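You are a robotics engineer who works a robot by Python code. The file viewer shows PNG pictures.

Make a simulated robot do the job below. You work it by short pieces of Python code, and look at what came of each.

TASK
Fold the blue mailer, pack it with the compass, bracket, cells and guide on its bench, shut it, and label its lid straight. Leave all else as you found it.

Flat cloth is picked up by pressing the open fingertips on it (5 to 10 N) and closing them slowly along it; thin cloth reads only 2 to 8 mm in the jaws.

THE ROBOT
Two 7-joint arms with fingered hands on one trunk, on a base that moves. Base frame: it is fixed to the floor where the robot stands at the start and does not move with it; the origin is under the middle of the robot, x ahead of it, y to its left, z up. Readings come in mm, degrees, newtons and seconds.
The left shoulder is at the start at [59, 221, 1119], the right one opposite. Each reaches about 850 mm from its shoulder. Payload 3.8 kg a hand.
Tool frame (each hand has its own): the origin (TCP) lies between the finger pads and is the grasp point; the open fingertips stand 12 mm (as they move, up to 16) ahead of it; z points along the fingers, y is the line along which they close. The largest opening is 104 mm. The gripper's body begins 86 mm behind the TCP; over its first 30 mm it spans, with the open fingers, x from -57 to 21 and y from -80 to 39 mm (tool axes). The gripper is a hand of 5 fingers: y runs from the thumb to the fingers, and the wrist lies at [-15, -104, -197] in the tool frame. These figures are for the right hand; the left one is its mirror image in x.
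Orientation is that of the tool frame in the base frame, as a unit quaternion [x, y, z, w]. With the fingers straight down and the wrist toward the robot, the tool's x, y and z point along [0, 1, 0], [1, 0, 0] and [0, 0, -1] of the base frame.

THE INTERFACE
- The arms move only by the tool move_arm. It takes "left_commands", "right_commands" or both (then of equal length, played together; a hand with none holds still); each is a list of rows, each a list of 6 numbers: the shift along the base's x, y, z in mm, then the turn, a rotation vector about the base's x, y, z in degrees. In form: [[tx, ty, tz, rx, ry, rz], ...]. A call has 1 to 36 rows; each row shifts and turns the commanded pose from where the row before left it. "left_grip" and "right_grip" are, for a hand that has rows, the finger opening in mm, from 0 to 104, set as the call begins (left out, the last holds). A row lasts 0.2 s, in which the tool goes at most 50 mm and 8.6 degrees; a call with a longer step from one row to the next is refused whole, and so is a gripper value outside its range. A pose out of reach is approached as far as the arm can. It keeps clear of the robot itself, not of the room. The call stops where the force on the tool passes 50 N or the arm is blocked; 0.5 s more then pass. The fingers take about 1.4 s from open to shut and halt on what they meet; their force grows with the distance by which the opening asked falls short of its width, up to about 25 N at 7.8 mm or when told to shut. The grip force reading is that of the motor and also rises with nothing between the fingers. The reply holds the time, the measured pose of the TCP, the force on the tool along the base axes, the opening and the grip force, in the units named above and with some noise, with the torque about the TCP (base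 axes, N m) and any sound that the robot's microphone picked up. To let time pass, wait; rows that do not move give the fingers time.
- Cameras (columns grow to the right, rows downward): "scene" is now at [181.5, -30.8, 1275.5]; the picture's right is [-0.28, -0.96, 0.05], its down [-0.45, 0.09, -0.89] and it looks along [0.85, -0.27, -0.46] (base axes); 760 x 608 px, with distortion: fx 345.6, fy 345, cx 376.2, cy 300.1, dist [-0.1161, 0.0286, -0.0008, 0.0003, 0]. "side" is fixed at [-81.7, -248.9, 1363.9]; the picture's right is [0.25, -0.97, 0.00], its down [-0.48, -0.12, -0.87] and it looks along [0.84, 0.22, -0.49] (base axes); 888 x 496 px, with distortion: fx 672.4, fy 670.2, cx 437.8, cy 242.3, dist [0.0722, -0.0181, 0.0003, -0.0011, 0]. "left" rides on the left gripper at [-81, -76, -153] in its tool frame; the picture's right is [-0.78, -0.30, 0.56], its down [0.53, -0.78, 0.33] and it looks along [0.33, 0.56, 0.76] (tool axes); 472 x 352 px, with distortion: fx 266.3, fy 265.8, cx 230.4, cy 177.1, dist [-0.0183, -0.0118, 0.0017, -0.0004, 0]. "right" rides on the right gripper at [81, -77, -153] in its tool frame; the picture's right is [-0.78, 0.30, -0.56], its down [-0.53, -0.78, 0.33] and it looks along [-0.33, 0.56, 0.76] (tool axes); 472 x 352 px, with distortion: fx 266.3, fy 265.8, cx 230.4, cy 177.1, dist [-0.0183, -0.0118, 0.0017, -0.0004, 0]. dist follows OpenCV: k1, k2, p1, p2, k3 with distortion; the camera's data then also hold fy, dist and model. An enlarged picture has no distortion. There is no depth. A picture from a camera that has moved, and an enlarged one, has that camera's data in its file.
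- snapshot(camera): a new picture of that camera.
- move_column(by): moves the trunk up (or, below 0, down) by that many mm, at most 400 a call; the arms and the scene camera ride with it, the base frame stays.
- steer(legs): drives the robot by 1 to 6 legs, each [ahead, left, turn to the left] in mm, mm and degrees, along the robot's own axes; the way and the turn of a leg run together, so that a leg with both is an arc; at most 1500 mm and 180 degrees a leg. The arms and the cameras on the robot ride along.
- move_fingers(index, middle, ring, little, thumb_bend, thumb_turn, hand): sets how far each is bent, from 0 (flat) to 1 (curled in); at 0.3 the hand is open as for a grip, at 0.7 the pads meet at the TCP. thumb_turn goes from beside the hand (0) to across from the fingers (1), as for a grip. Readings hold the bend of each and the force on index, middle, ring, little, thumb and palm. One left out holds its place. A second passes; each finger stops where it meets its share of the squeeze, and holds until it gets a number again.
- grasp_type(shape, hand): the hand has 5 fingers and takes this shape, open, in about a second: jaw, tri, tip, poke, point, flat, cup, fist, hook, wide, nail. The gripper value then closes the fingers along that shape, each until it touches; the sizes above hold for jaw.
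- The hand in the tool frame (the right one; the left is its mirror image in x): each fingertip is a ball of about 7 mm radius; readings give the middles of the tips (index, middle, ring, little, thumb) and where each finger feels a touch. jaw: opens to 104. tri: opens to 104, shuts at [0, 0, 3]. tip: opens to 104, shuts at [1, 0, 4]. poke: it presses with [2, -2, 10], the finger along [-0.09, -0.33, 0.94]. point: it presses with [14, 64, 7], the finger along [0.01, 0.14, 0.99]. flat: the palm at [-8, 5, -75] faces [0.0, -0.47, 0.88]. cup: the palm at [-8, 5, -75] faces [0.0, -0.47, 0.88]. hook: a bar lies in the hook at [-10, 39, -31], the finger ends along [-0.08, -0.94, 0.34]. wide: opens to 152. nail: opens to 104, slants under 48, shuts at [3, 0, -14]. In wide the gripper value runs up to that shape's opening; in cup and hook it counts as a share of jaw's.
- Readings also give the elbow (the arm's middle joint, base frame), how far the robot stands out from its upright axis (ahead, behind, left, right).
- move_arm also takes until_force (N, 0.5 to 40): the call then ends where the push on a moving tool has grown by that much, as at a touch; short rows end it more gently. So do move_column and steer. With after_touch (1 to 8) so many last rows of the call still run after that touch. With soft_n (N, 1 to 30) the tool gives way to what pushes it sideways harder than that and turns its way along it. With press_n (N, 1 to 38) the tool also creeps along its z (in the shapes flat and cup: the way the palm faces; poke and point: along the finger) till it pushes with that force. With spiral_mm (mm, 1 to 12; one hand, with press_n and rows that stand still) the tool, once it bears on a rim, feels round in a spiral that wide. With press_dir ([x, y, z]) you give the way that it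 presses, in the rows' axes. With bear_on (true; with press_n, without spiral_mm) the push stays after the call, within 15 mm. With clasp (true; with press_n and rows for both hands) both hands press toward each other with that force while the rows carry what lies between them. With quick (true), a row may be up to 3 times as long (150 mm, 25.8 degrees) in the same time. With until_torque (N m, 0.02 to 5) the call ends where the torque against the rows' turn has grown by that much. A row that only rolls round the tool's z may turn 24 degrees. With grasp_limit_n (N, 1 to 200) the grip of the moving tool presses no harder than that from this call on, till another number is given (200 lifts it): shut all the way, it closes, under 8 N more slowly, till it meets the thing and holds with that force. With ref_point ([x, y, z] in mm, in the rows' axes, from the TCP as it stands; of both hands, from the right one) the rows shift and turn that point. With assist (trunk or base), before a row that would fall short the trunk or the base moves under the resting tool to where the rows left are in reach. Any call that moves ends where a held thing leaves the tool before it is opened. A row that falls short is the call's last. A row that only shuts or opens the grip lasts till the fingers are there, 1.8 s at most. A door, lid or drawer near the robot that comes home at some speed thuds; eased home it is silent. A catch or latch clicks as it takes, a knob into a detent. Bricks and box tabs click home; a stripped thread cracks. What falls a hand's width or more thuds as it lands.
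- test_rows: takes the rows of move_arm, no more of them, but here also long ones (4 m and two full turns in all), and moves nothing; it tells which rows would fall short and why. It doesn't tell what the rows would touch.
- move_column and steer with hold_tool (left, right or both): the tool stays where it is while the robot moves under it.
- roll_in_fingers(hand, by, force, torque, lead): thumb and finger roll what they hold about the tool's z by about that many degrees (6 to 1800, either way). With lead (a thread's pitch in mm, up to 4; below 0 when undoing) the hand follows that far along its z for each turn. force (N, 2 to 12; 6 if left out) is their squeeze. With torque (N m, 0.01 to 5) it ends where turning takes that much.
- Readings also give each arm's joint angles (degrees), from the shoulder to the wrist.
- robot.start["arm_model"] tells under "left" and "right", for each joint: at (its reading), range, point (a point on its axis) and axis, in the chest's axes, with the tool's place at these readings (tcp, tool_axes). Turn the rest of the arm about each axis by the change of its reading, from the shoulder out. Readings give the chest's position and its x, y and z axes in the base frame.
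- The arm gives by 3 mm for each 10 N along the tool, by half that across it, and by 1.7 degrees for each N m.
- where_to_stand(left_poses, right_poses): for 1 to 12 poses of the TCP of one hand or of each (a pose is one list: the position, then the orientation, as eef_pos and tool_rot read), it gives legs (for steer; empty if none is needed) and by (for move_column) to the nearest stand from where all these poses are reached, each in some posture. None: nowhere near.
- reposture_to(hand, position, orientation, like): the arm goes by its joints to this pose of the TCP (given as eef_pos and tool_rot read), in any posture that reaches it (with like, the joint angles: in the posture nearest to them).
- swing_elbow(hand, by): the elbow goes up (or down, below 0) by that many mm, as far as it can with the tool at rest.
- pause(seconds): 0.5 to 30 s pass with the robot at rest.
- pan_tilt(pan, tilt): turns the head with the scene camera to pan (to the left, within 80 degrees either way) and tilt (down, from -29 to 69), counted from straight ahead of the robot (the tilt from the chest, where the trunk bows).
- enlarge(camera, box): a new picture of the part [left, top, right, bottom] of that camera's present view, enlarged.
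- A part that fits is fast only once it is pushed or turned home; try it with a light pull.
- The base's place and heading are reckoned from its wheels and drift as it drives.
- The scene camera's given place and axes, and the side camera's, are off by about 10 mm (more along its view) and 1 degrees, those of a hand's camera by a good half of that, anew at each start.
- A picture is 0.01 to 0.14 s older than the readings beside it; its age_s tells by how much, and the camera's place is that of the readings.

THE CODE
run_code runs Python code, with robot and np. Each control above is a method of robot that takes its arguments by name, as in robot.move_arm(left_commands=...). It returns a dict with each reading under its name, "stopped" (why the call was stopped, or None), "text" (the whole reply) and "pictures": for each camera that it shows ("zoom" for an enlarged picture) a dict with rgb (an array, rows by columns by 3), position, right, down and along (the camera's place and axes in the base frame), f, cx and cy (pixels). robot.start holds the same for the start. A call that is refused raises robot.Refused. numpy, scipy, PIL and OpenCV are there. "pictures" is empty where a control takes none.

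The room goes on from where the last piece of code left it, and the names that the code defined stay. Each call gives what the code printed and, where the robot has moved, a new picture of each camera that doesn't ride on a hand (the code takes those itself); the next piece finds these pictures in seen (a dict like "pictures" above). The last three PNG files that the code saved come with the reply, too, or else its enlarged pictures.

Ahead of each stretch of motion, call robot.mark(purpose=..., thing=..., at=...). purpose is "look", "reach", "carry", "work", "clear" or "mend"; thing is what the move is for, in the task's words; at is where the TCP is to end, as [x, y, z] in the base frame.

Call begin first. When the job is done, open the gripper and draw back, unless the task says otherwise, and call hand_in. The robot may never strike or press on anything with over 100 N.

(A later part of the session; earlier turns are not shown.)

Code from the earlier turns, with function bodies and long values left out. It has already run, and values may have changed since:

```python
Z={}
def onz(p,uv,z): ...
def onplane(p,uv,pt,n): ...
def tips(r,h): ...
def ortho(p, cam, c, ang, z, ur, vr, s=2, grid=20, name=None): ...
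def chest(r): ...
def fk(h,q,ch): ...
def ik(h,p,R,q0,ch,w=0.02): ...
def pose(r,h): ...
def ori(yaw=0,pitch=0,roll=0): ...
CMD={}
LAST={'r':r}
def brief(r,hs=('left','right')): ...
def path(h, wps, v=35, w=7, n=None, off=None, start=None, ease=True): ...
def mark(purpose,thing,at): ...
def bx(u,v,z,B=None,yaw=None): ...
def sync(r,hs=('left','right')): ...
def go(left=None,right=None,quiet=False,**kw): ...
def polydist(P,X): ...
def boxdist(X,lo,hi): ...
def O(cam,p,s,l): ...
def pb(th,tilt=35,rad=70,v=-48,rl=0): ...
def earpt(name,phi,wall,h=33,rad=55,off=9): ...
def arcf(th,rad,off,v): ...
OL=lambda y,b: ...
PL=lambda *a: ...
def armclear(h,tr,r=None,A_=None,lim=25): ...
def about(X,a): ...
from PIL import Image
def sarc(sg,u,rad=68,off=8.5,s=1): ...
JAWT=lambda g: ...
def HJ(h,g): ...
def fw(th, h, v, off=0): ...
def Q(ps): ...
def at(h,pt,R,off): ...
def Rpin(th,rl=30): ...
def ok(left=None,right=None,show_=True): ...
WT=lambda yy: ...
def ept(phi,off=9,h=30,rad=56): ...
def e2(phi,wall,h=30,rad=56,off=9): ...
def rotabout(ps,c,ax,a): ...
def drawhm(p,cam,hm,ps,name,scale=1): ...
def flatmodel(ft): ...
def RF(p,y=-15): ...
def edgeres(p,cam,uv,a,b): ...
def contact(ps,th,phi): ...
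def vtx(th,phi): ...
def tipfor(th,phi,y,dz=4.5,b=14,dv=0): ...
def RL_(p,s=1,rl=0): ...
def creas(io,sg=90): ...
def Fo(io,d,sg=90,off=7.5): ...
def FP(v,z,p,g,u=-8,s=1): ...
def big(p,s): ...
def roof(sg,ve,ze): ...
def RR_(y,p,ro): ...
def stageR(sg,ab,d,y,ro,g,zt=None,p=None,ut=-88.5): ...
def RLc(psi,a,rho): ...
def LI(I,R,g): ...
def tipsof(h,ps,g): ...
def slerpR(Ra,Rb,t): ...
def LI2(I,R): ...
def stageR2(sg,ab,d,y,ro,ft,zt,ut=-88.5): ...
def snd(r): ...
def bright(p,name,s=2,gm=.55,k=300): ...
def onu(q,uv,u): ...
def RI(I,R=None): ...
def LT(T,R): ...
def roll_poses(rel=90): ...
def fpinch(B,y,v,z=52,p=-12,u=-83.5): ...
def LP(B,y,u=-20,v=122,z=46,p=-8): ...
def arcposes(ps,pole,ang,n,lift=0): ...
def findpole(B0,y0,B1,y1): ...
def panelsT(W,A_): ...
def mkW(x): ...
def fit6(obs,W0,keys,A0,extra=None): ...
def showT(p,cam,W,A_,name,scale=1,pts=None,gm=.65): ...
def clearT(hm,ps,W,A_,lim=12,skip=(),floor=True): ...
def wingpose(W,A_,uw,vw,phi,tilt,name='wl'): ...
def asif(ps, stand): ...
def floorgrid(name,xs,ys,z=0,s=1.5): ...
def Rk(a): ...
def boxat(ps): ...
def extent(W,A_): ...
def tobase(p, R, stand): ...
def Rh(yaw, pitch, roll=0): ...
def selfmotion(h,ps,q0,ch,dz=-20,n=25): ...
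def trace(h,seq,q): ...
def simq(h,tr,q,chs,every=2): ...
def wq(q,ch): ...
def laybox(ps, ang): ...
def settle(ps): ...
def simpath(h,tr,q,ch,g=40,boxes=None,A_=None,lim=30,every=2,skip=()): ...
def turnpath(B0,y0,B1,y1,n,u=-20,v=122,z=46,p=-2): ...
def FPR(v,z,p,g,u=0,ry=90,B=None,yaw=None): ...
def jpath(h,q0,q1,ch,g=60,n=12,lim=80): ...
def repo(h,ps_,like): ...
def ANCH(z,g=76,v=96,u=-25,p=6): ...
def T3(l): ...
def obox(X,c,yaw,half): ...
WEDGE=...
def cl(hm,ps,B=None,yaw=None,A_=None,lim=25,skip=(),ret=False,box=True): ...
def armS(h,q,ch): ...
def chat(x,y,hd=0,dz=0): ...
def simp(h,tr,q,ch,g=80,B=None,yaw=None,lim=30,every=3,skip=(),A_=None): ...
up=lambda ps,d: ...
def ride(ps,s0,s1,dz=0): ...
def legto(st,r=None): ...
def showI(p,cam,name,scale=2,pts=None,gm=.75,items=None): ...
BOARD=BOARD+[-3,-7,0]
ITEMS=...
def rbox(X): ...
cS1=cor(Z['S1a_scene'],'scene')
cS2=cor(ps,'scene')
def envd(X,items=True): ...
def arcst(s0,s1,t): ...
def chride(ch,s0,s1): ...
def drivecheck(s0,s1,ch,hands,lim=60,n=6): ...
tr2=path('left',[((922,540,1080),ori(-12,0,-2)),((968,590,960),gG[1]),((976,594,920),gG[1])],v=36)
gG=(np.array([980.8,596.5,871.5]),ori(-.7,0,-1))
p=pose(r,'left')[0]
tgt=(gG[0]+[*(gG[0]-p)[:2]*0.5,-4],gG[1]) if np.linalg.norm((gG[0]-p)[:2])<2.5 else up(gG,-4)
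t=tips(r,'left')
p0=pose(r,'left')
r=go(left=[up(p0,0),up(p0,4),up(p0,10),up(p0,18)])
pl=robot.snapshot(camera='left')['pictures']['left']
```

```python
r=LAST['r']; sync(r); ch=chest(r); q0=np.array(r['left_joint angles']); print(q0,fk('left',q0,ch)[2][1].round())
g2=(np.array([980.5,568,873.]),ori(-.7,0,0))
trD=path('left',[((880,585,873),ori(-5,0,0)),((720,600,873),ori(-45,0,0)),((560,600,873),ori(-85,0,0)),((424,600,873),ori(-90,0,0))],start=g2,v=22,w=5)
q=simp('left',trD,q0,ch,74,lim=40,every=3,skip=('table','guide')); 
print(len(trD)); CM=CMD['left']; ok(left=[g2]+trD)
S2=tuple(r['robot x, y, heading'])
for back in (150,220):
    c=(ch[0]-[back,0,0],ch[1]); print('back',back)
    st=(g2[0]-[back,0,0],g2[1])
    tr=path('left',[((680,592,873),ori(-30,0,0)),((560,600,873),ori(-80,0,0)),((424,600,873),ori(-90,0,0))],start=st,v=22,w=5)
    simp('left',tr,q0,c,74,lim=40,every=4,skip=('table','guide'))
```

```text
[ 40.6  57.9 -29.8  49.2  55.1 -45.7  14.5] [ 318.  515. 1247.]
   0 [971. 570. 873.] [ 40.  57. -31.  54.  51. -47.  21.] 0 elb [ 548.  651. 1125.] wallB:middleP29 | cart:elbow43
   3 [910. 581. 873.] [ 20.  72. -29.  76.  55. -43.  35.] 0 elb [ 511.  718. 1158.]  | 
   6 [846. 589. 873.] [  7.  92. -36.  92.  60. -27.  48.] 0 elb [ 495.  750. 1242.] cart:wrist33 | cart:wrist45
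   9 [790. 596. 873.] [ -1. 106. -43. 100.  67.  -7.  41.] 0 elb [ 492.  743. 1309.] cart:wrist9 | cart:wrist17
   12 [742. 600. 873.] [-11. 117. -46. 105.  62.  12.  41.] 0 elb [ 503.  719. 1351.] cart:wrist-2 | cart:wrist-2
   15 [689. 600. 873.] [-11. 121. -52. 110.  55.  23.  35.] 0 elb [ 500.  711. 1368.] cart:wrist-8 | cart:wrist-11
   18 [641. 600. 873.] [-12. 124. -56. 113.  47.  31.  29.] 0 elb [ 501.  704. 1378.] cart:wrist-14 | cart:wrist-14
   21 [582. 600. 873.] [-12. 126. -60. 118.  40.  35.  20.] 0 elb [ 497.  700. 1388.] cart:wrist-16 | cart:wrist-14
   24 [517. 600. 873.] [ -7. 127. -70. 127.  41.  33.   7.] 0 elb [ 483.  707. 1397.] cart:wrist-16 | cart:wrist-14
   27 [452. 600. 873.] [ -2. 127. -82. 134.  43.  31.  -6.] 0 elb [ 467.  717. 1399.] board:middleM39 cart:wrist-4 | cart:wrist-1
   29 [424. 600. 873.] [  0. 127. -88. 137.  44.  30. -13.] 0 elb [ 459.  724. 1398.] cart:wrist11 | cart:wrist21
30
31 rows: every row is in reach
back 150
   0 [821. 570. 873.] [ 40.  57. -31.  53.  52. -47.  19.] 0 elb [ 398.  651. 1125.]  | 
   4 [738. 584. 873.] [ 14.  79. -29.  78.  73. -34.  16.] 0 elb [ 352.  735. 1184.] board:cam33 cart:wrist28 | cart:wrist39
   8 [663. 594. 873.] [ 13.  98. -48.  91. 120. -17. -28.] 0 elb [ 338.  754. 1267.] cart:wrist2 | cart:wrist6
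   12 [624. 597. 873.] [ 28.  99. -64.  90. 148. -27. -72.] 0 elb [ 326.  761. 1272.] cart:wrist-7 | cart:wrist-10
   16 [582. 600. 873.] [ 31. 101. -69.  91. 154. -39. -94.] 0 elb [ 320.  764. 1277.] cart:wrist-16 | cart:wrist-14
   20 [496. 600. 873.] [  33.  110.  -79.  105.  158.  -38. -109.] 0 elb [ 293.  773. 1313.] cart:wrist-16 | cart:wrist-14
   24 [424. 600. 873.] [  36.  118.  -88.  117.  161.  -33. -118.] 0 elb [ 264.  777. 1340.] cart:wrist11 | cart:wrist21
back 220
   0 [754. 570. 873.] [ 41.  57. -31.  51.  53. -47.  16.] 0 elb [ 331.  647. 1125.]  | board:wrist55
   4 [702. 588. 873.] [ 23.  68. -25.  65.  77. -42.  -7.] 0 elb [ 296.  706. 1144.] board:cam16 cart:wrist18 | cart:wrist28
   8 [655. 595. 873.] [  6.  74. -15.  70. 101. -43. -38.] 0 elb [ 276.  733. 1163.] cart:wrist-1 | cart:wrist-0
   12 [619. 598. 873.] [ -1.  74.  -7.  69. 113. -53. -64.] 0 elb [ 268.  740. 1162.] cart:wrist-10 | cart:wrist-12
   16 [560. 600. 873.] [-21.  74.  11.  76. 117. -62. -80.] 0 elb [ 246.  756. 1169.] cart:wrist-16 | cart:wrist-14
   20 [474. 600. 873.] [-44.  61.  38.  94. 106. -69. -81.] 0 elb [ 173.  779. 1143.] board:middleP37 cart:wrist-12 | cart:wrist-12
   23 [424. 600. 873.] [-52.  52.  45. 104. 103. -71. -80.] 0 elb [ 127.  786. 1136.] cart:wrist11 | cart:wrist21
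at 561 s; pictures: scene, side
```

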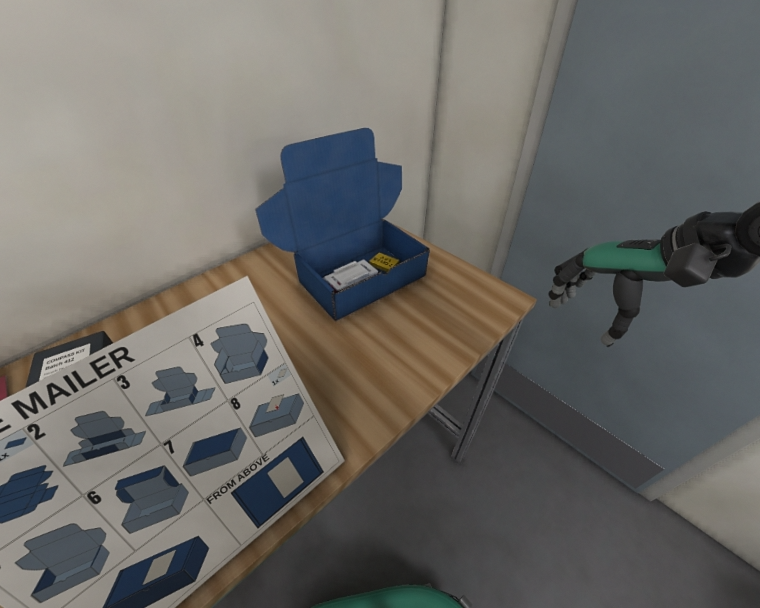

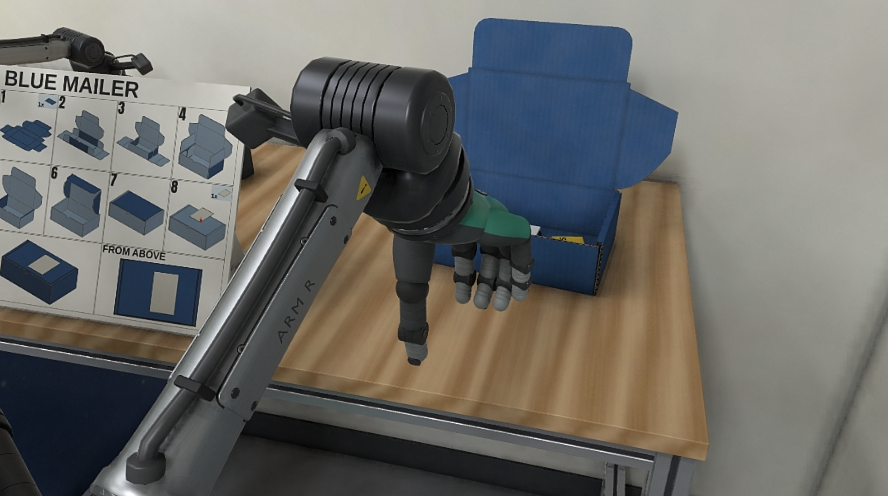

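```python
for q_,uv in [(cS2,np.array((207,443))/1.5),(cS2,np.array((406,287))/1.5),(cS1,(170,281)),(cS1,(286,183))]: print(onplane(q_,uv,[0,712,0],[0,1,0]).round())
bright(Z['S1a_scene'],'a.png',1.8,.7)
def envd(X,items=True):
    o=[('board',polydist(BOARD,X)-8),('wedge',np.minimum(polydist(WEDGE[0],X),polydist(WEDGE[1],X))),('table',boxdist(X,[440,-384,780],[1056,704,860.5])),('wallR',X[:,1]+740),('wallB',1062-X[:,0]),
       ('disp',obox(X,(873.5,419.5,897),-14,(55,57,36.5))),('label',obox(X,(845.4,428,934.5),-14,(57.7,38.7,.5))),('cart',boxdist(X,[440,710,100],[1060,1400,992]))]
    if items: o+=[(k,obox(X,*v)) for k,v in ITEMS.items()]
    return o
trD=path('left',[((900,578,873),ori(-10,0,0)),((740,584,873),ori(-45,0,0))],start=g2,v=22,w=5)
q=simp('left',trD,q0,ch,74,lim=45,every=3,skip=('table','guide'))
S2b=(70,400,-10)
for t in np.linspace(0,1,6)[1:]:
    c=ride(ch,S2,arcst(S2,S2b,t)); q=simp('left',trD[-1:],q,c,74,lim=45,skip=('table','guide'))
trD2=path('left',[((600,582,873),ori(-70,0,0)),((500,580,873),ori(-90,0,0)),((424,580,873),ori(-90,0,0))],start=trD[-1],v=22,w=5)
q=simp('left',trD2,q,c,74,lim=45,every=3,skip=('table','guide'))
```

```text
[582. 712. 993.]
[1013.  712.  992.]
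[588. 712. 975.]
[1022.  712.  986.]
   0 [971. 569. 873.] [ 40.  57. -31.  53.  52. -47.  20.] 0 elb [ 548.  651. 1125.] wallB:middleP29 | 
   3 [910. 577. 873.] [ 20.  73. -29.  75.  61. -41.  26.] 0 elb [ 511.  718. 1158.]  | 
   6 [845. 581. 873.] [  7.  91. -35.  90.  74. -23.  25.] 0 elb [ 495.  749. 1239.]  | 
   9 [782. 583. 873.] [ 15. 103. -54. 100. 105. -10.  -9.] 0 elb [ 480.  756. 1290.] cart:wrist43 | cart:wrist46
   12 [740. 584. 873.] [ 37. 105. -77. 104. 129. -14. -45.] 0 elb [ 454.  772. 1290.] cart:wrist34 | cart:wrist39
   0 [740. 584. 873.] [ 39.  95. -69.  99. 108. -22. -28.] 0 elb [ 431.  794. 1250.] cart:wrist34 | cart:wrist39
   0 [740. 584. 873.] [ 45.  83. -67.  92.  98. -30. -23.] 0 elb [ 410.  805. 1208.] cart:wrist34 | cart:wrist39
   0 [740. 584. 873.] [ 51.  71. -67.  83.  93. -37. -23.] 0 elb [ 394.  801. 1175.] cart:wrist34 | cart:wrist39
   0 [740. 584. 873.] [ 57.  58. -67.  72.  92. -42. -27.] 0 elb [ 380.  785. 1153.] cart:wrist34 | cart:wrist39
   0 [740. 584. 873.] [ 63.  44. -68.  57.  92. -46. -34.] 0 elb [ 367.  756. 1142.] cart:wrist34 | cart:wrist39
   0 [731. 584. 873.] [ 62.  46. -68.  60.  92. -46. -34.] 0 elb [ 362.  764. 1142.] cart:wrist33 | cart:wrist38
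   3 [672. 583. 873.] [ 57.  55. -67.  75.  96. -47. -40.] 0 elb [ 332.  804. 1146.] cart:wrist29 | cart:wrist34
   6 [610. 582. 873.] [ 53.  63. -66.  88. 101. -48. -49.] 0 elb [ 304.  833. 1155.] cart:wrist26 | cart:wrist32
   9 [553. 581. 873.] [ 49.  69. -66.  96. 106. -52. -61.] 0 elb [ 284.  851. 1165.] cart:wrist26 | cart:wrist32
   12 [492. 580. 873.] [ 46.  76. -67. 107. 108. -51. -66.] 0 elb [ 259.  870. 1182.] board:middleP21 cart:wrist28 | cart:wrist32
   15 [433. 580. 873.] [ 42.  84. -69. 119. 106. -43. -63.] 0 elb [ 229.  887. 1210.] board:ringM22 cart:wrist28 | cart:wrist32
   16 [424. 580. 873.] [ 42.  86. -70. 121. 106. -42. -63.] 0 elb [ 225.  889. 1214.] board:ringM25 cart:wrist28 | cart:wrist32
at 561 s; pictures: a.png
```

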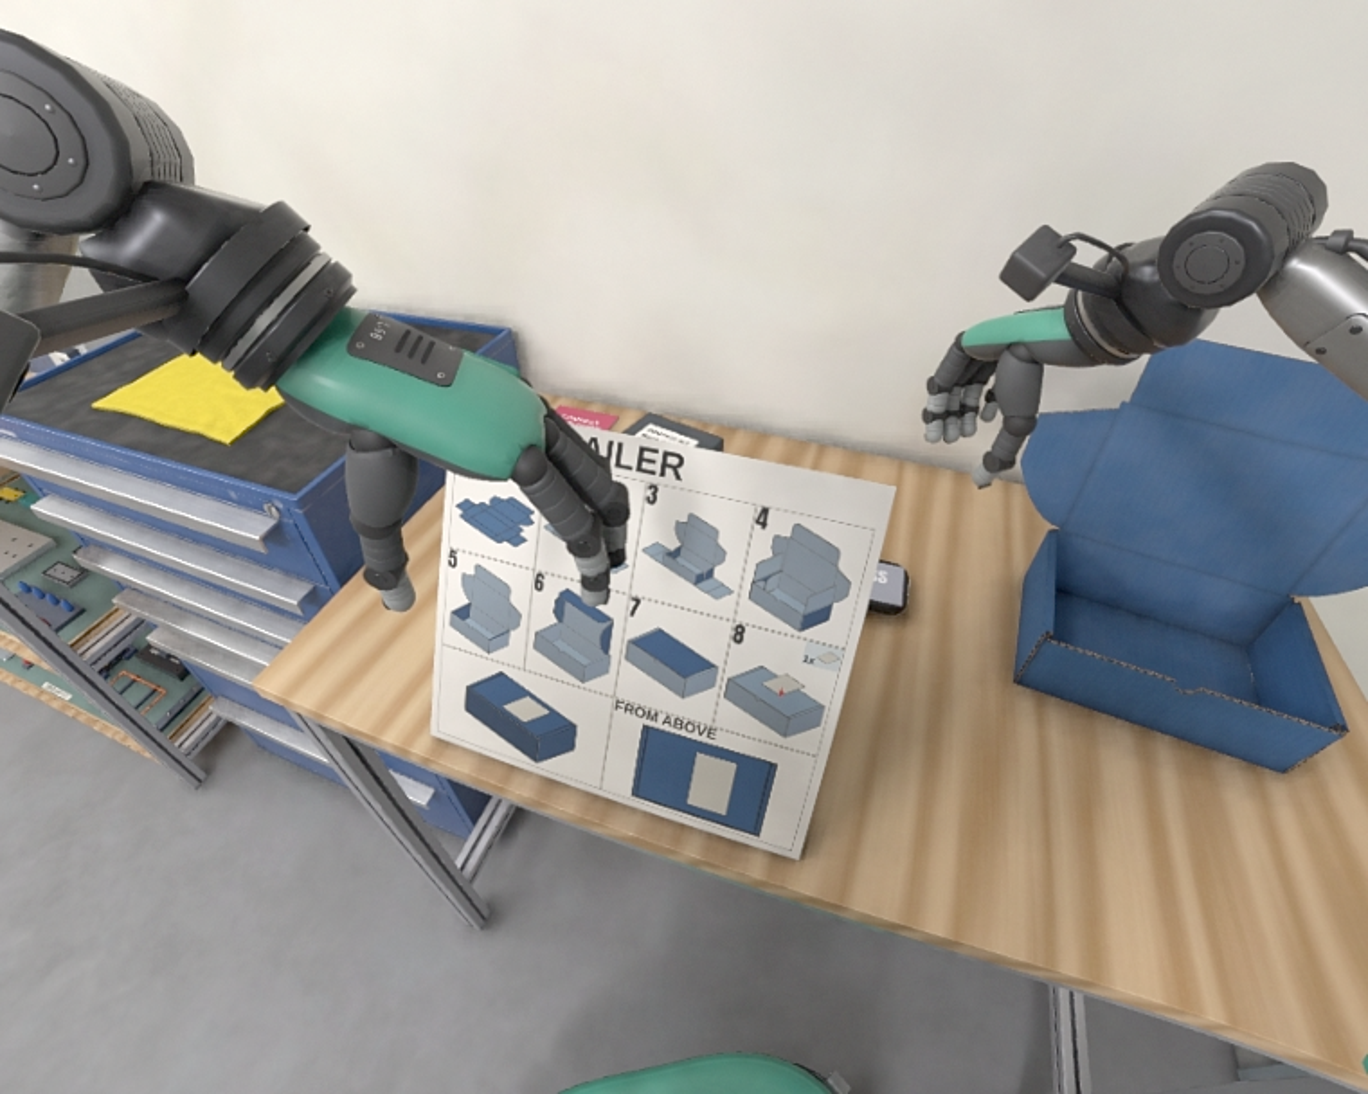

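```python
mark('mend','guide',g2[0])
r=go(left=path('left',[((970,578,897),ori(-.7,0,0))],v=14),quiet=True,left_grip=70,grasp_limit_n=200)
r=robot.grasp_type(shape='tri',hand='left'); sync(r); brief(r,('left',)); print(r['left_fingertips'])
pl=robot.snapshot(camera='left')['pictures']['left']; showI(pl,'left','b.png',items={'guide':ITEMS['guide']},pts=tips(r,'left'))
Image.fromarray(ortho(pl,'left',(0,0),0,865.5,(920,1080),(520,720),s=4,grid=10)).save('a.png')
```

```text
t 563.0 stopped: None
  left [969.7, 577.6, 897.7] F [-0.9, 0.5, -0.5] M [-0.01, 0.03, -0.02] gap 95.5 gf 0.1 ff [0.0, 0.0, 0.1, 0.1, 0.0, 0.0] elb [ 546.  663. 1133.]
[[-8.6, 58.1, 3.2], [9.0, 59.1, 4.1], [25.0, -8.0, -50.6], [37.2, -8.9, -54.6], [0.7, -58.6, 1.4]]
at 564 s; pictures: scene, side, b.png, a.png
```

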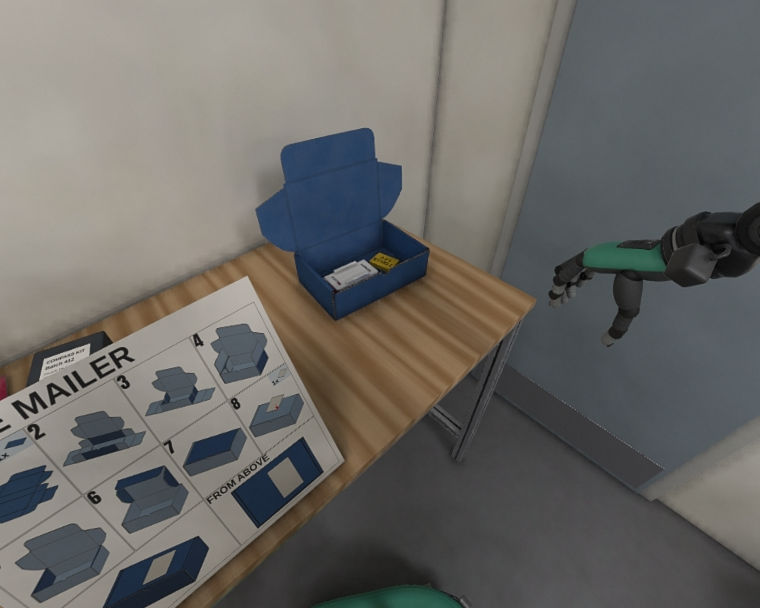

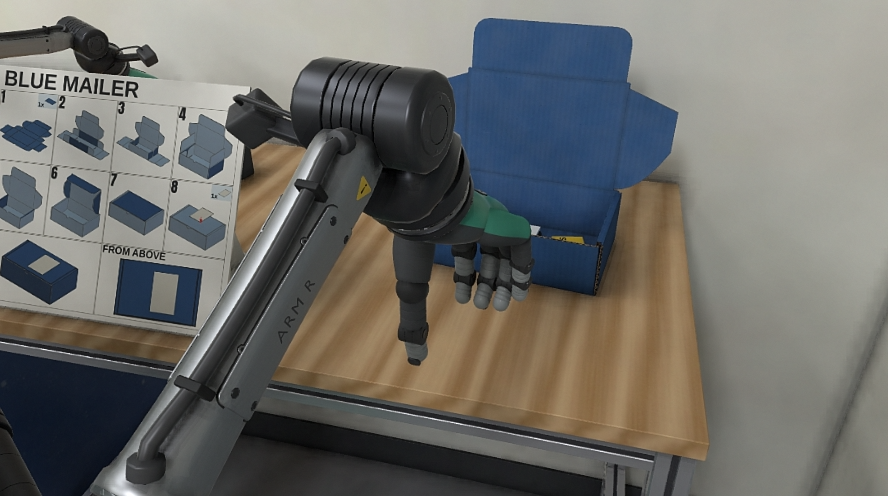

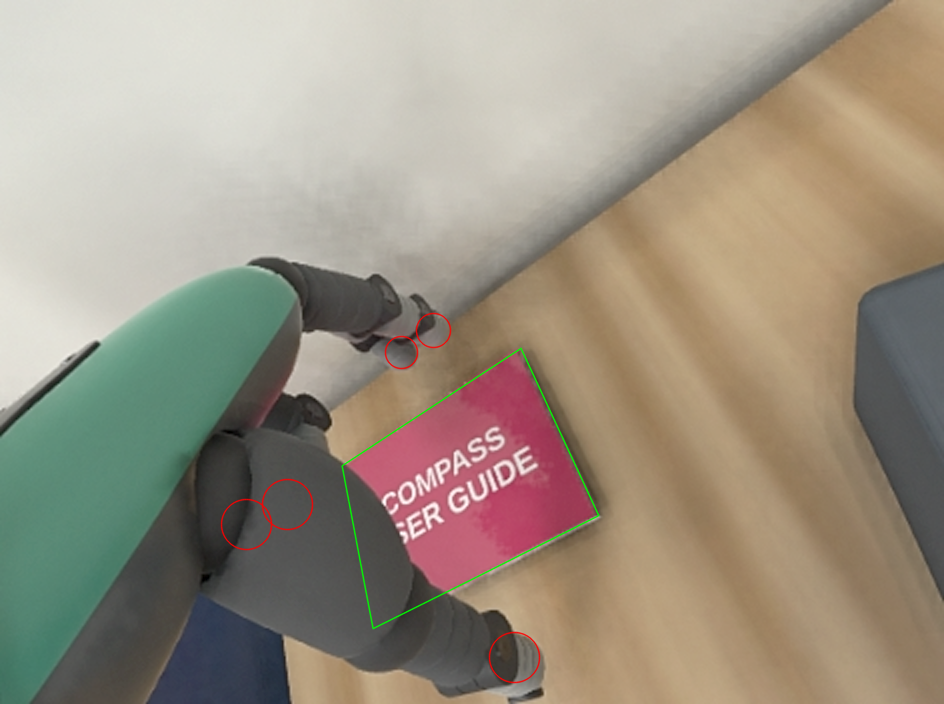

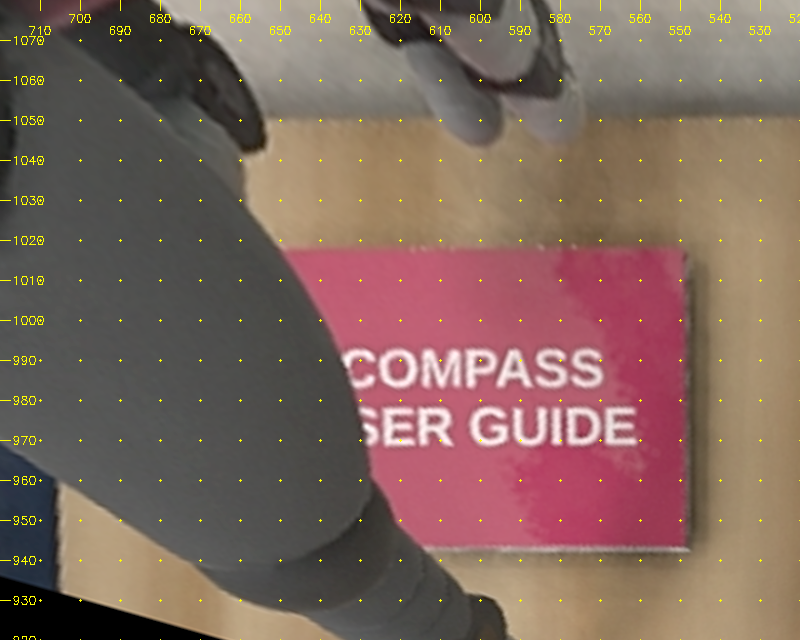

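```python
r=LAST['r']
print(r['text'][:2500])
a=robot.snapshot(camera='scene'); b=robot.snapshot(camera='left'); c=robot.snapshot(camera='side')
from PIL import Image
Image.fromarray(a['pictures']['scene']['rgb']).save('a.png')
Image.fromarray(b['pictures']['left']['rgb']).resize((944,704)).save('b.png')
Image.fromarray(c['pictures']['side']['rgb']).save('c.png')
```

```text
clock: 563.0
left_eef_pos: [969.7, 577.6, 897.7]
left_tool_rot: [0.712, 0.702, 0.0, 0.002]
left_ft_force: [-0.9, 0.5, -0.5]
left_moment: [-0.01, 0.03, -0.02]
left_finger_gap: 95.5
left_grasp_force: 0.1
left_shape: tri
left_bend: [0.32, 0.3, 0.92, 0.92, 0.35, 0.98]
left_finger forces: [0.0, 0.0, 0.1, 0.1, 0.0, 0.0]
left_fingertips: [[-8.6, 58.1, 3.2], [9.0, 59.1, 4.1], [25.0, -8.0, -50.6], [37.2, -8.9, -54.6], [0.7, -58.6, 1.4]]
left_joint angles: [38.9, 60.3, -30.0, 57.1, 52.5, -49.8, 21.2]
left_elbow: [545.8, 663.4, 1133.1]
right_eef_pos: [318.1, -159.4, 1054.3]
right_tool_rot: [0.79, 0.613, 0.002, -0.004]
right_ft_force: [0.0, -0.4, -0.1]
right_moment: [0.0, 0.0, 0.0]
right_finger_gap: 68.3
right_grasp_force: 0.1
right_shape: jaw
right_bend: [0.44, 0.44, 0.44, 0.45, 0.44, 0.99]
right_finger forces: [0.1, 0.0, 0.0, 0.0, 0.0, 0.0]
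right_fingertips: [[5.9, 40.7, 4.2], [-10.6, 40.7, 3.8], [-28.2, 40.4, -0.2], [-41.4, 42.7, -12.6], [-0.6, -42.1, 3.3]]
right_joint angles: [-11.3, 55.8, 31.4, 129.6, 69.2, -83.8, 2.6]
right_elbow: [-61.6, -64.1, 1093.4]
trunk travel left (down, up): [-320.0, 136.0]
robot x, y, heading: [179.4, 342.9, -31.9]
stands out: [607.0, 378.0, 686.0, 546.0]
chest position: [166.4, 349.3, 1248.8]
chest axes: [[0.8447, -0.5329, -0.0506], [0.5336, 0.8458, 0.0], [0.0428, -0.027, 0.9987]]
head pan, tilt: [-10.1, 40.0]
at 567 s; pictures: a.png, b.png, c.png
```

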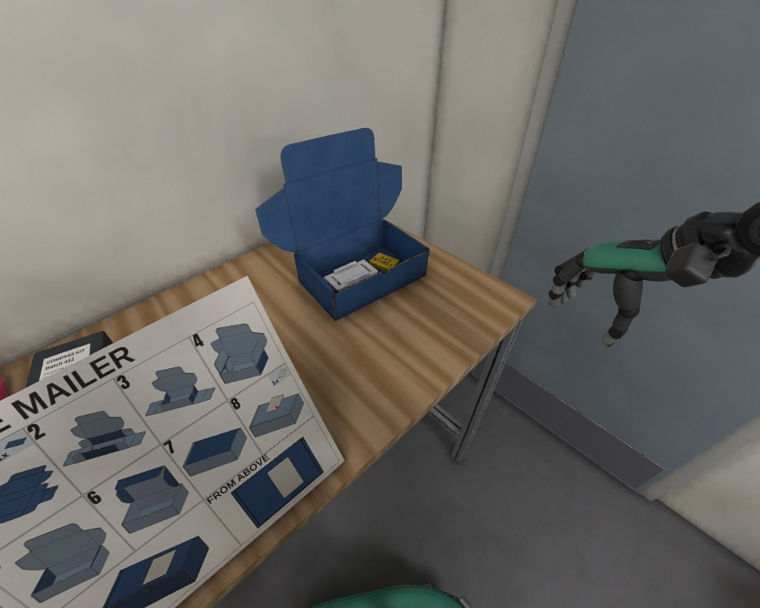

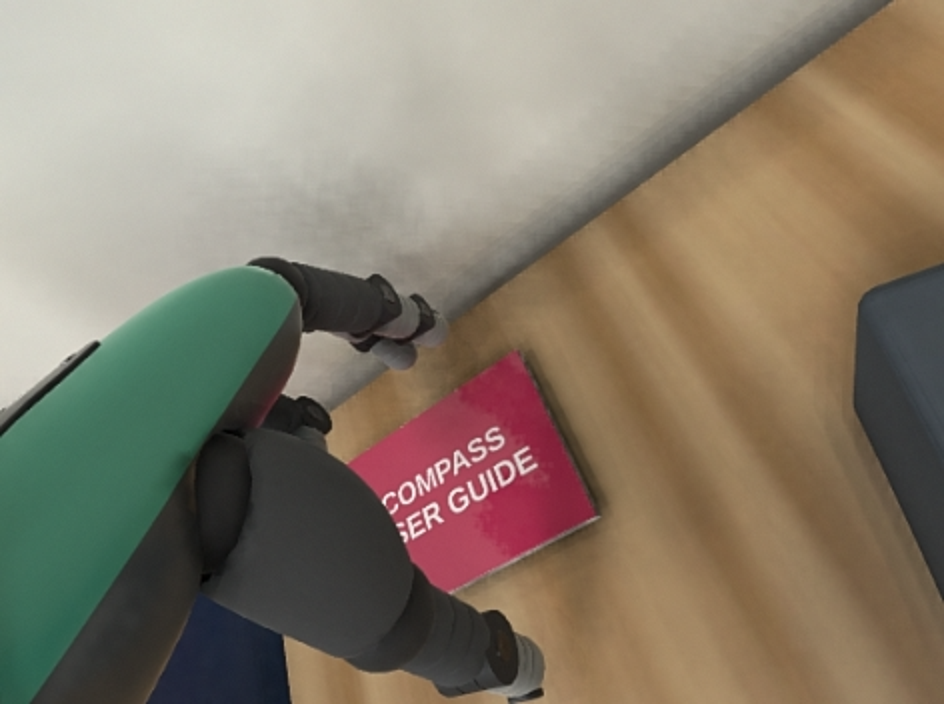

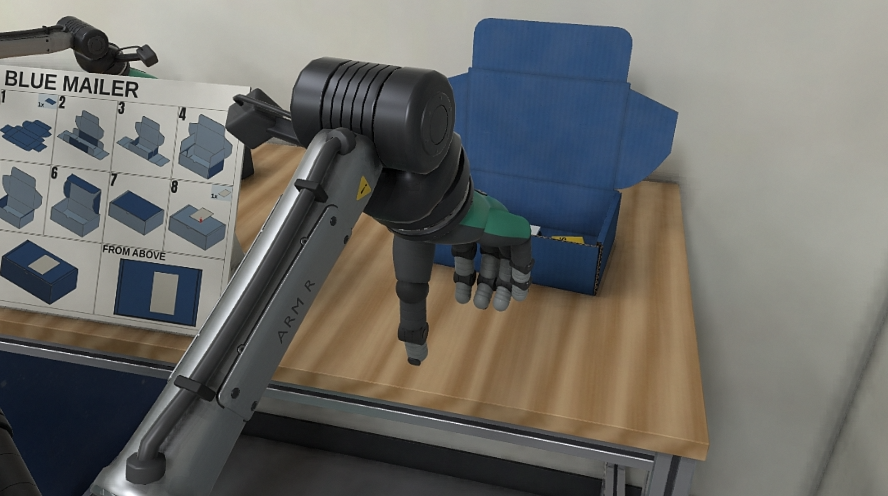

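```python
print(CMD)
print(g2)
print(ITEMS)
p=b['pictures']['left']
for uv in [(520,350),(600,517)]:
    print(onz(p,(uv[0]/2,uv[1]/2),865))
print(onz(p,(350/2,463/2),865),onz(p,(450/2,591/2),865))
```

```text
{'left': (array([969.7, 577.6, 897.7]), array([[ 0.,  1.,  0.],
       [ 1., -0., -0.],
       [-0.,  0., -1.]])), 'right': (array([ 318.1, -159.4, 1054.3]), array([[ 0.2,  1. , -0. ],
       [ 1. , -0.2,  0. ],
       [ 0. , -0. , -1. ]]))}
(array([980.5, 568. , 873. ]), array([[ 0.,  1.,  0.],
       [ 1., -0.,  0.],
       [ 0.,  0., -1.]]))
{'stack': ((np.float64(767.3443753191513), np.float64(-125.16201618326292), np.float64(882.3)), np.float64(-5.760677220860948), (36.5, 64, 19)), 'guide': ((980.5, 600, 863.2), -0.7, (37, 52.5, 2.8))}
[1013.4  550.1  865. ]
[937.5 550.1 865. ]
[1014.2  652.6  865. ] [938.7 617.5 865. ]
at 567 s; pictures: none, as the robot has not moved
```

```python
r=LAST['r']; q0=np.array(r['left_joint angles']); ch0=chest(r)
zs=872.5
s0=(np.array([979,568,zs]),ori(-0.7))
tr1=path('left',[((860,574,zs),ori(-14)),((740,582,zs),ori(-42)),((690,584,zs),ori(-50))],v=20,w=4,start=s0)
print(len(tr1))
q1=simp('left',tr1,q0,ch0,g=76,lim=45,skip=('guide','table'))
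for st in [(60,410,-8),(40,400,-5),(70,380,-10)]:
    ch1=ride(ch0,(179.4,342.9,-31.9),st)
    q=q1.copy()
    for t in np.linspace(0,1,6):
        s=arcst((179.4,342.9,-31.9),st,t); c=ride(ch0,(179.4,342.9,-31.9),s)
        q,ep,er=ik('left',*tr1[-1],q,c)
    print(st,np.round(q),ep)
    tr2=path('left',[((560,584,zs),ori(-75)),((470,584,zs),ori(-90)),((423,584,zs),ori(-90))],v=20,w=4,start=tr1[-1])
    q2=simp('left',tr2,q,ch1,g=76,lim=45,skip=('guide','table'),every=4)
drivecheck((179.4,342.9,-31.9),(60,410,-8),ch0,{'right':(pose(r,'right'),np.array(r['right_joint angles']),68)},lim=90)
```

```text
17
   0 [970. 568. 872.] [ 39.  57. -31.  54.  51. -47.  20.] 0 elb [ 548.  651. 1125.] wallB:middleP29 | 
   3 [913. 571. 872.] [ 22.  71. -29.  74.  58. -43.  28.] 0 elb [ 513.  712. 1152.]  | 
   6 [853. 574. 872.] [  8.  88. -33.  89.  66. -28.  34.] 0 elb [ 496.  747. 1223.]  | 
   9 [802. 578. 872.] [  4. 101. -42.  98.  80. -12.  22.] 0 elb [ 491.  749. 1284.]  | cart:wrist56
   12 [755. 581. 872.] [ 26. 104. -66. 104. 116. -10. -25.] 0 elb [ 467.  764. 1294.] cart:wrist41 | cart:wrist43
   15 [699. 584. 872.] [ 46. 109. -87. 111. 131. -13. -52.] 0 elb [ 431.  781. 1299.] cart:wrist32 | cart:wrist37
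   16 [690. 584. 872.] [ 48. 110. -89. 112. 132. -13. -55.] 0 elb [ 425.  783. 1300.] cart:wrist31 | cart:wrist36
(60, 410, -8) [ 64.  48. -74.  67.  95. -44. -33.] 0.004115372454483592
   0 [681. 584. 872.] [ 64.  49. -74.  69.  95. -44. -35.] 0 elb [ 333.  797. 1151.] cart:wrist30 | cart:wrist35
   4 [605. 584. 872.] [ 59.  59. -73.  85. 101. -47. -47.] 0 elb [ 298.  836. 1158.] cart:wrist25 | cart:wrist31
   8 [527. 584. 872.] [ 55.  68. -73.  98. 106. -50. -59.] 0 elb [ 267.  864. 1170.] board:indexP42 cart:wrist23 | cart:wrist30
   12 [449. 584. 872.] [ 51.  77. -75. 112. 106. -47. -63.] 0 elb [ 231.  888. 1191.] board:middleM23 cart:wrist24 | cart:wrist31
   14 [423. 584. 872.] [ 50.  81. -76. 118. 105. -44. -62.] 0 elb [ 218.  895. 1200.] board:ringM28 cart:wrist24 | cart:wrist31
(40, 400, -5) [ 67.  39. -75.  54.  99. -47. -42.] 0.007099932711431454
   0 [681. 584. 872.] [ 67.  40. -75.  57.  99. -48. -43.] 0 elb [ 320.  762. 1148.] cart:wrist30 | cart:wrist35
   4 [605. 584. 872.] [ 62.  52. -74.  75. 103. -51. -52.] 0 elb [ 283.  810. 1150.] cart:wrist25 | cart:wrist31
   8 [527. 584. 872.] [ 58.  61. -74.  90. 107. -54. -63.] 0 elb [ 250.  843. 1159.] board:indexP42 cart:wrist23 | cart:wrist30
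   12 [449. 584. 872.] [ 54.  71. -75. 105. 107. -52. -66.] 0 elb [ 212.  872. 1176.] board:middleM23 cart:wrist24 | cart:wrist31
   14 [423. 584. 872.] [ 53.  74. -76. 111. 106. -49. -64.] 0 elb [ 197.  881. 1184.] board:ringM28 cart:wrist24 | cart:wrist31
(70, 380, -10) [ 62.  56. -73.  72.  98. -43. -36.] 0.0032280606449119715
   0 [681. 584. 872.] [ 61.  57. -73.  74.  99. -43. -37.] 0 elb [ 332.  789. 1158.] cart:wrist30 | cart:wrist35
   4 [605. 584. 872.] [ 56.  67. -72.  88. 106. -46. -51.] 0 elb [ 296.  824. 1170.] cart:wrist25 | cart:wrist31
   8 [527. 584. 872.] [ 52.  76. -72. 101. 111. -48. -64.] 0 elb [ 264.  848. 1188.] board:indexP42 cart:wrist23 | cart:wrist30
   12 [449. 584. 872.] [ 48.  85. -75. 114. 112. -45. -70.] 0 elb [ 229.  868. 1215.] board:middleM23 cart:wrist24 | cart:wrist31
   14 [423. 584. 872.] [ 47.  89. -76. 120. 111. -42. -70.] 0 elb [ 215.  873. 1227.] board:ringM28 cart:wrist24 | cart:wrist31
  [179. 343. -32.] leg 425 756 r [ 318. -159. 1054.]  
  [162. 357. -28.] leg 426 776 r [ 335. -134. 1054.]  
  [143. 371. -24.] leg 431 796 r [ 350. -107. 1054.]  
  [123. 383. -20.] leg 438 815 r [ 363.  -80. 1054.]  
  [103. 393. -16.] leg 447 833 r [ 374.  -52. 1054.]  
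  [ 82. 402. -12.] leg 459 850 r [ 383.  -23. 1054.]  
  [ 60. 410.  -8.] leg 473 867 r [ 390.    7. 1054.]
at 567 s; pictures: none, as the robot has not moved
```

```python
for P_,yw in [((979,568,zs),-0.7),((860,574,zs),-14),((760,580,zs),-36)]:
    q,_,_=ik('left',np.array(P_,float),ori(yw),q0,ch0)
    print(P_,np.round(q),np.round(fk('left',q,ch0)[2][3]))
    o=selfmotion('left',(np.array(P_,float),ori(yw)),q,ch0,dz=-20,n=8)
```

```text
(979, 568, 872.5) [ 43.  55. -32.  49.  50. -47.  18.] [ 555.  639. 1125.]
[ 39.  50. -16.  49.  41. -51.  13.] [ 550.  625. 1105.] 0.0
[ 42.  27.  29.  50.   6. -59.  -9.] [ 547.  544. 1066.] 0.3
[ 40.  27.  30.  52.   5. -59.  -9.] [ 543.  543. 1061.] 3.1
(860, 574, 872.5) [ 20.  87. -44.  88.  65. -29.  34.] [ 499.  744. 1219.]
[ -6.  83. -14.  88.  63. -33.  31.] [ 490.  748. 1199.] 0.0
[-11.  73.   0.  88.  59. -41.  24.] [ 475.  747. 1159.] 0.0
[ -9.  64.   7.  88.  54. -48.  18.] [ 461.  737. 1119.] 0.0
[ -6.  54.  14.  88.  48. -55.  10.] [ 449.  717. 1079.] 0.0
(760, 580, 872.5) [ 35. 103. -72. 104.  98. -12.  -7.] [ 462.  768. 1284.]
[ 59. 102. -93. 104.  92. -17.  -5.] [ 449.  777. 1264.] 0.0
[  99.  106. -124.  104.   85.  -26.   -6.] [ 426.  787. 1224.] 0.0
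[ 121.  112. -139.  104.   79.  -34.   -8.] [ 406.  788. 1184.] 0.0
[ 134.  119. -144.  104.   74.  -42.  -11.] [ 390.  781. 1144.] 0.0
at 567 s; pictures: none, as the robot has not moved
```

```python
o=selfmotion('left',s0,q0,ch0,dz=-8,n=5)
for qq in o[2:5:2]:
    print('start',np.round(qq),np.round(fk('left',qq,ch0)[2][3]))
    tr1=path('left',[((860,574,zs),ori(-14)),((760,580,zs),ori(-36))],v=20,w=4,start=s0)
    q1=simp('left',tr1,qq,ch0,g=76,lim=45,skip=('guide','table'))
    st=(60,410,-8)
    ch1=ride(ch0,(179.4,342.9,-31.9),st); q=q1.copy()
    for t in np.linspace(0,1,8):
        s=arcst((179.4,342.9,-31.9),st,t); c=ride(ch0,(179.4,342.9,-31.9),s)
        q,ep,er=ik('left',*tr1[-1],q,c)
    print(st,np.round(q),ep)
    tr2=path('left',[((690,584,zs),ori(-50)),((560,584,zs),ori(-75)),((470,584,zs),ori(-90)),((423,584,zs),ori(-90))],v=20,w=4,start=tr1[-1])
    q2=simp('left',tr2,q,ch1,g=76,lim=45,skip=('guide','table'),every=4)
```

```text
[ 43.  56. -33.  49.  51. -47.  19.] [ 555.  640. 1127.] 0.0
[ 40.  51. -21.  49.  44. -50.  15.] [ 551.  630. 1111.] 0.0
[ 37.  46.  -8.  49.  36. -53.  10.] [ 548.  616. 1095.] 0.0
start [ 40.  51. -21.  49.  44. -50.  15.] [ 551.  630. 1111.]
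   0 [971. 568. 872.] [ 36.  53. -20.  53.  45. -50.  17.] 0 elb [ 544.  641. 1109.] wallB:middleP28 | 
   3 [918. 571. 872.] [ 17.  63. -14.  73.  51. -49.  23.] 0 elb [ 507.  700. 1119.]  | 
   6 [863. 574. 872.] [ -9.  74.  -2.  87.  59. -40.  25.] 0 elb [ 478.  746. 1162.]  | 
   9 [808. 577. 872.] [-34.  67.  24.  98.  64. -41.   9.] 0 elb [ 429.  768. 1147.]  | cart:wrist60
   12 [766. 580. 872.] [-43.  60.  34. 103.  72. -43.  -9.] 0 elb [ 392.  777. 1138.]  | cart:wrist48
   13 [760. 580. 872.] [-44.  59.  35. 104.  73. -44. -12.] 0 elb [ 387.  778. 1137.] cart:wrist44 | cart:wrist46
(60, 410, -8) [ 54.  24. -29.  45.  55. -57. -31.] 0.006522792152904013
   0 [751. 581. 872.] [ 52.  25. -29.  49.  56. -58. -32.] 0 elb [ 352.  701. 1090.] cart:wrist42 | cart:wrist44
   4 [677. 584. 872.] [ 39.  35. -26.  70.  65. -65. -40.] 0 elb [ 305.  753. 1063.] cart:wrist30 | cart:wrist35
   8 [600. 584. 872.] [ 28.  42. -23.  86.  74. -70. -49.] 0 elb [ 262.  792. 1056.] cart:wrist24 | cart:wrist31
   12 [525. 584. 872.] [ 18.  49. -21.  98.  82. -73. -58.] 0 elb [ 225.  824. 1062.] board:indexP41 cart:wrist23 | cart:wrist30
   16 [448. 584. 872.] [  3.  57. -15. 113.  86. -70. -60.] 0 elb [ 181.  858. 1082.] board:middleM23 cart:wrist24 | cart:wrist31
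   18 [423. 584. 872.] [ -4.  60. -11. 118.  86. -67. -59.] 0 elb [ 164.  870. 1094.] board:ringM28 cart:wrist24 | cart:wrist31
start [ 37.  46.  -8.  49.  36. -53.  10.] [ 548.  616. 1095.]
   0 [971. 568. 872.] [ 34.  47.  -7.  53.  36. -54.  11.] 0 elb [ 540.  625. 1090.] wallB:middleP28 | 
   3 [918. 571. 872.] [ 14.  53.   1.  73.  42. -55.  14.] 0 elb [ 496.  677. 1079.]  | cart:elbow28
   6 [863. 574. 872.] [ -5.  55.  13.  87.  48. -54.  11.] 0 elb [ 452.  717. 1081.]  | cart:elbow24
   9 [808. 577. 872.] [-21.  52.  25.  98.  56. -54.  -0.] 0 elb [ 408.  741. 1082.]  | cart:elbow31
   12 [766. 580. 872.] [-30.  49.  33. 103.  65. -55. -15.] 0 elb [ 375.  752. 1083.]  | cart:elbow47
   13 [760. 580. 872.] [-32.  48.  34. 104.  66. -55. -17.] 0 elb [ 371.  753. 1084.] cart:wrist44 | cart:wrist46
(60, 410, -8) [ 53.  21. -22.  45.  49. -59. -33.] 0.006392384891030555
   0 [751. 581. 872.] [ 51.  22. -22.  49.  50. -60. -34.] 0 elb [ 351.  691. 1083.] cart:wrist42 | cart:wrist44
   4 [677. 584. 872.] [ 37.  31. -19.  70.  60. -69. -42.] 0 elb [ 303.  738. 1050.] cart:wrist30 | cart:fore30
   8 [600. 584. 872.] [ 26.  37. -16.  86.  69. -75. -50.] 0 elb [ 258.  775. 1039.] cart:wrist24 | cart:fore28
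   12 [525. 584. 872.] [ 15.  43. -14.  98.  76. -79. -59.] 0 elb [ 219.  805. 1040.] board:indexP41 cart:wrist23 | cart:wrist30
   16 [448. 584. 872.] [  0.  49.  -8. 113.  80. -78. -61.] 0 elb [ 169.  835. 1049.] board:middleM23 cart:wrist24 | cart:wrist31
   18 [423. 584. 872.] [ -6.  50.  -4. 118.  80. -77. -60.] 0 elb [ 148.  843. 1055.] board:ringM28 cart:wrist24 | cart:wrist31
at 567 s; pictures: none, as the robot has not moved
```

```python
mark('mend','guide',[978,568,872])
r=robot.swing_elbow(hand='left',by=-25); LAST['r']=r; sync(r); print(r['left_joint angles'],r['left_elbow'])
tr=path('left',[((978,569,884),ori(-0.7)),((978,568,879),ori(-0.7))],v=10)
r=go(left=tr,left_grip=88)
tr=path('left',[((978,568,868),ori(-0.7))],v=3,ease=False)
r=go(left=tr,until_force=3)
print(tips(r,'left'))
b=robot.snapshot(camera='left'); Image.fromarray(b['pictures']['left']['rgb']).resize((944,704)).save('b.png')
```

```text
[34.7, 55.0, -16.3, 57.1, 45.1, -53.7, 16.7] [542.2, 649.6, 1115.7]
t 569.5 stopped: None
  left [980.0, 568.1, 879.0] F [-0.4, 0.0, -0.5] M [0.01, 0.01, 0.04] gap 85.9 gf 0.1 ff [0.0, 0.0, 0.1, 0.0, 0.0, 0.0] elb [ 552.  633. 1106.]
  right [318.1, -159.4, 1054.3] F [-0.3, -0.2, -0.6] M [0.01, 0.0, 0.0] gap 68.3 gf 0.0 ff [0.0, 0.1, 0.0, 0.1, 0.0, 0.1] elb [ -62.  -64. 1093.]
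  extra {"left joints allow a turn about the tool's z of": [30.0, -60.0]}
left off by [ 1.4 -0.1  3. ]
t 571.1 stopped: stopped in row 4 (left hand): the force on the tool changed by as much as was asked; the commanded pose now lies on the row's line, as far along as the tool got
  left [979.3, 567.9, 871.8] F [-0.4, 0.2, 2.7] M [-0.01, -0.1, 0.04] gap 86.0 gf 0.1 ff [0.0, 2.2, 0.0, 0.1, 0.0, 0.1] elb [ 549.  626. 1107.]
  right [319.0, -159.1, 1055.0] F [0.7, 0.0, 0.0] M [-0.05, -0.05, 0.01] gap 68.3 gf 0.1 ff [0.0, 0.1, 0.1, 0.0, 0.1, 0.0] elb [ -62.  -64. 1093.]
  extra {'left_touch': [None, [9.6, 51.9, 12.1], None, None, None], "left joints allow a turn about the tool's z of": [30.0, -60.0], 'stopped in row 4 (left hand)': "the force on the tool changed by as much as was asked; the commanded pose now lies on the row's line, as far along as the tool got"}
[[1030.1  559.2  868. ]
 [1030.   575.2  868.5]
 [ 972.2  593.2  927.2]
 [ 972.1  603.3  933.7]
 [ 927.4  567.9  868.9]]
at 571 s; pictures: scene, side, b.png
```

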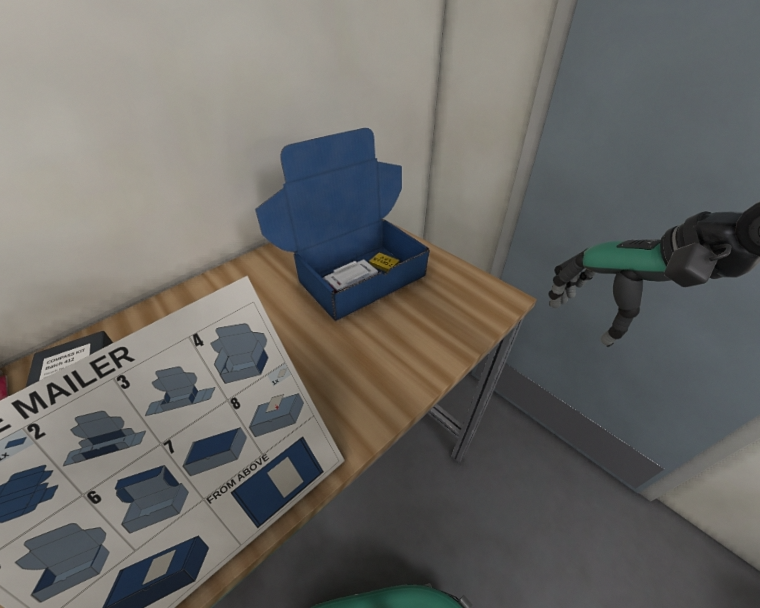

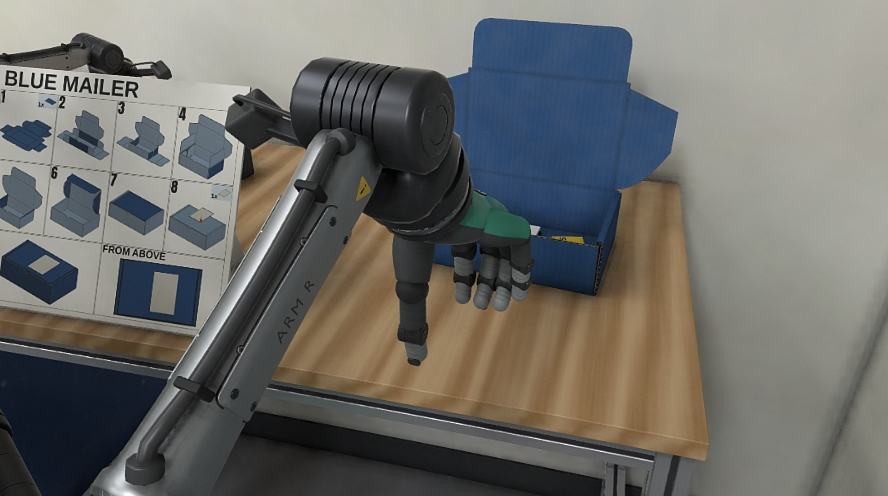

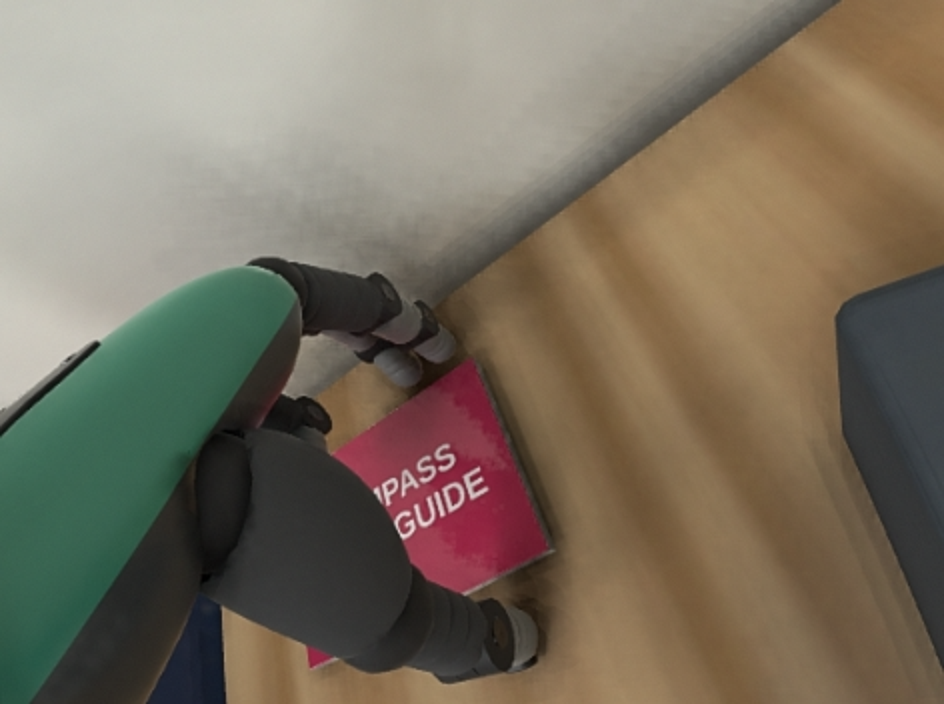

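```python
r=robot.move_arm(left_commands=[[0]*6]*5,left_grip=66,grasp_limit_n=4,press_n=4); LAST['r']=r; sync(r); brief(r,('left',))
print(tips(r,'left'))
b=robot.snapshot(camera='left'); Image.fromarray(b['pictures']['left']['rgb']).resize((944,704)).save('b.png')
```

```text
t 573.6 stopped: None
  left [978.6, 567.1, 871.8] F [0.7, 1.4, 4.3] M [0.0, 0.01, 0.0] gap 67.0 gf 3.7 ff [2.9, 1.7, 0.1, 0.1, 4.2, 0.0] elb [ 547.  625. 1108.]
  extra {'left_mean force': [0.61, 0.23, 3.91], 'left_touch': [[-9.2, 36.7, 7.2], [10.2, 39.4, 8.1], None, None, [-0.8, -37.4, 6.9]], 'right_mean force': [0.0, 0.29, 0.34], "left joints allow a turn about the tool's z of": [30.0, -60.0]}
[[1019.7  557.8  867.6]
 [1020.9  575.9  868.9]
 [ 972.9  591.6  931.1]
 [ 969.9  602.4  937.6]
 [ 936.6  567.4  869.1]]
at 574 s; pictures: scene, side, b.png
```

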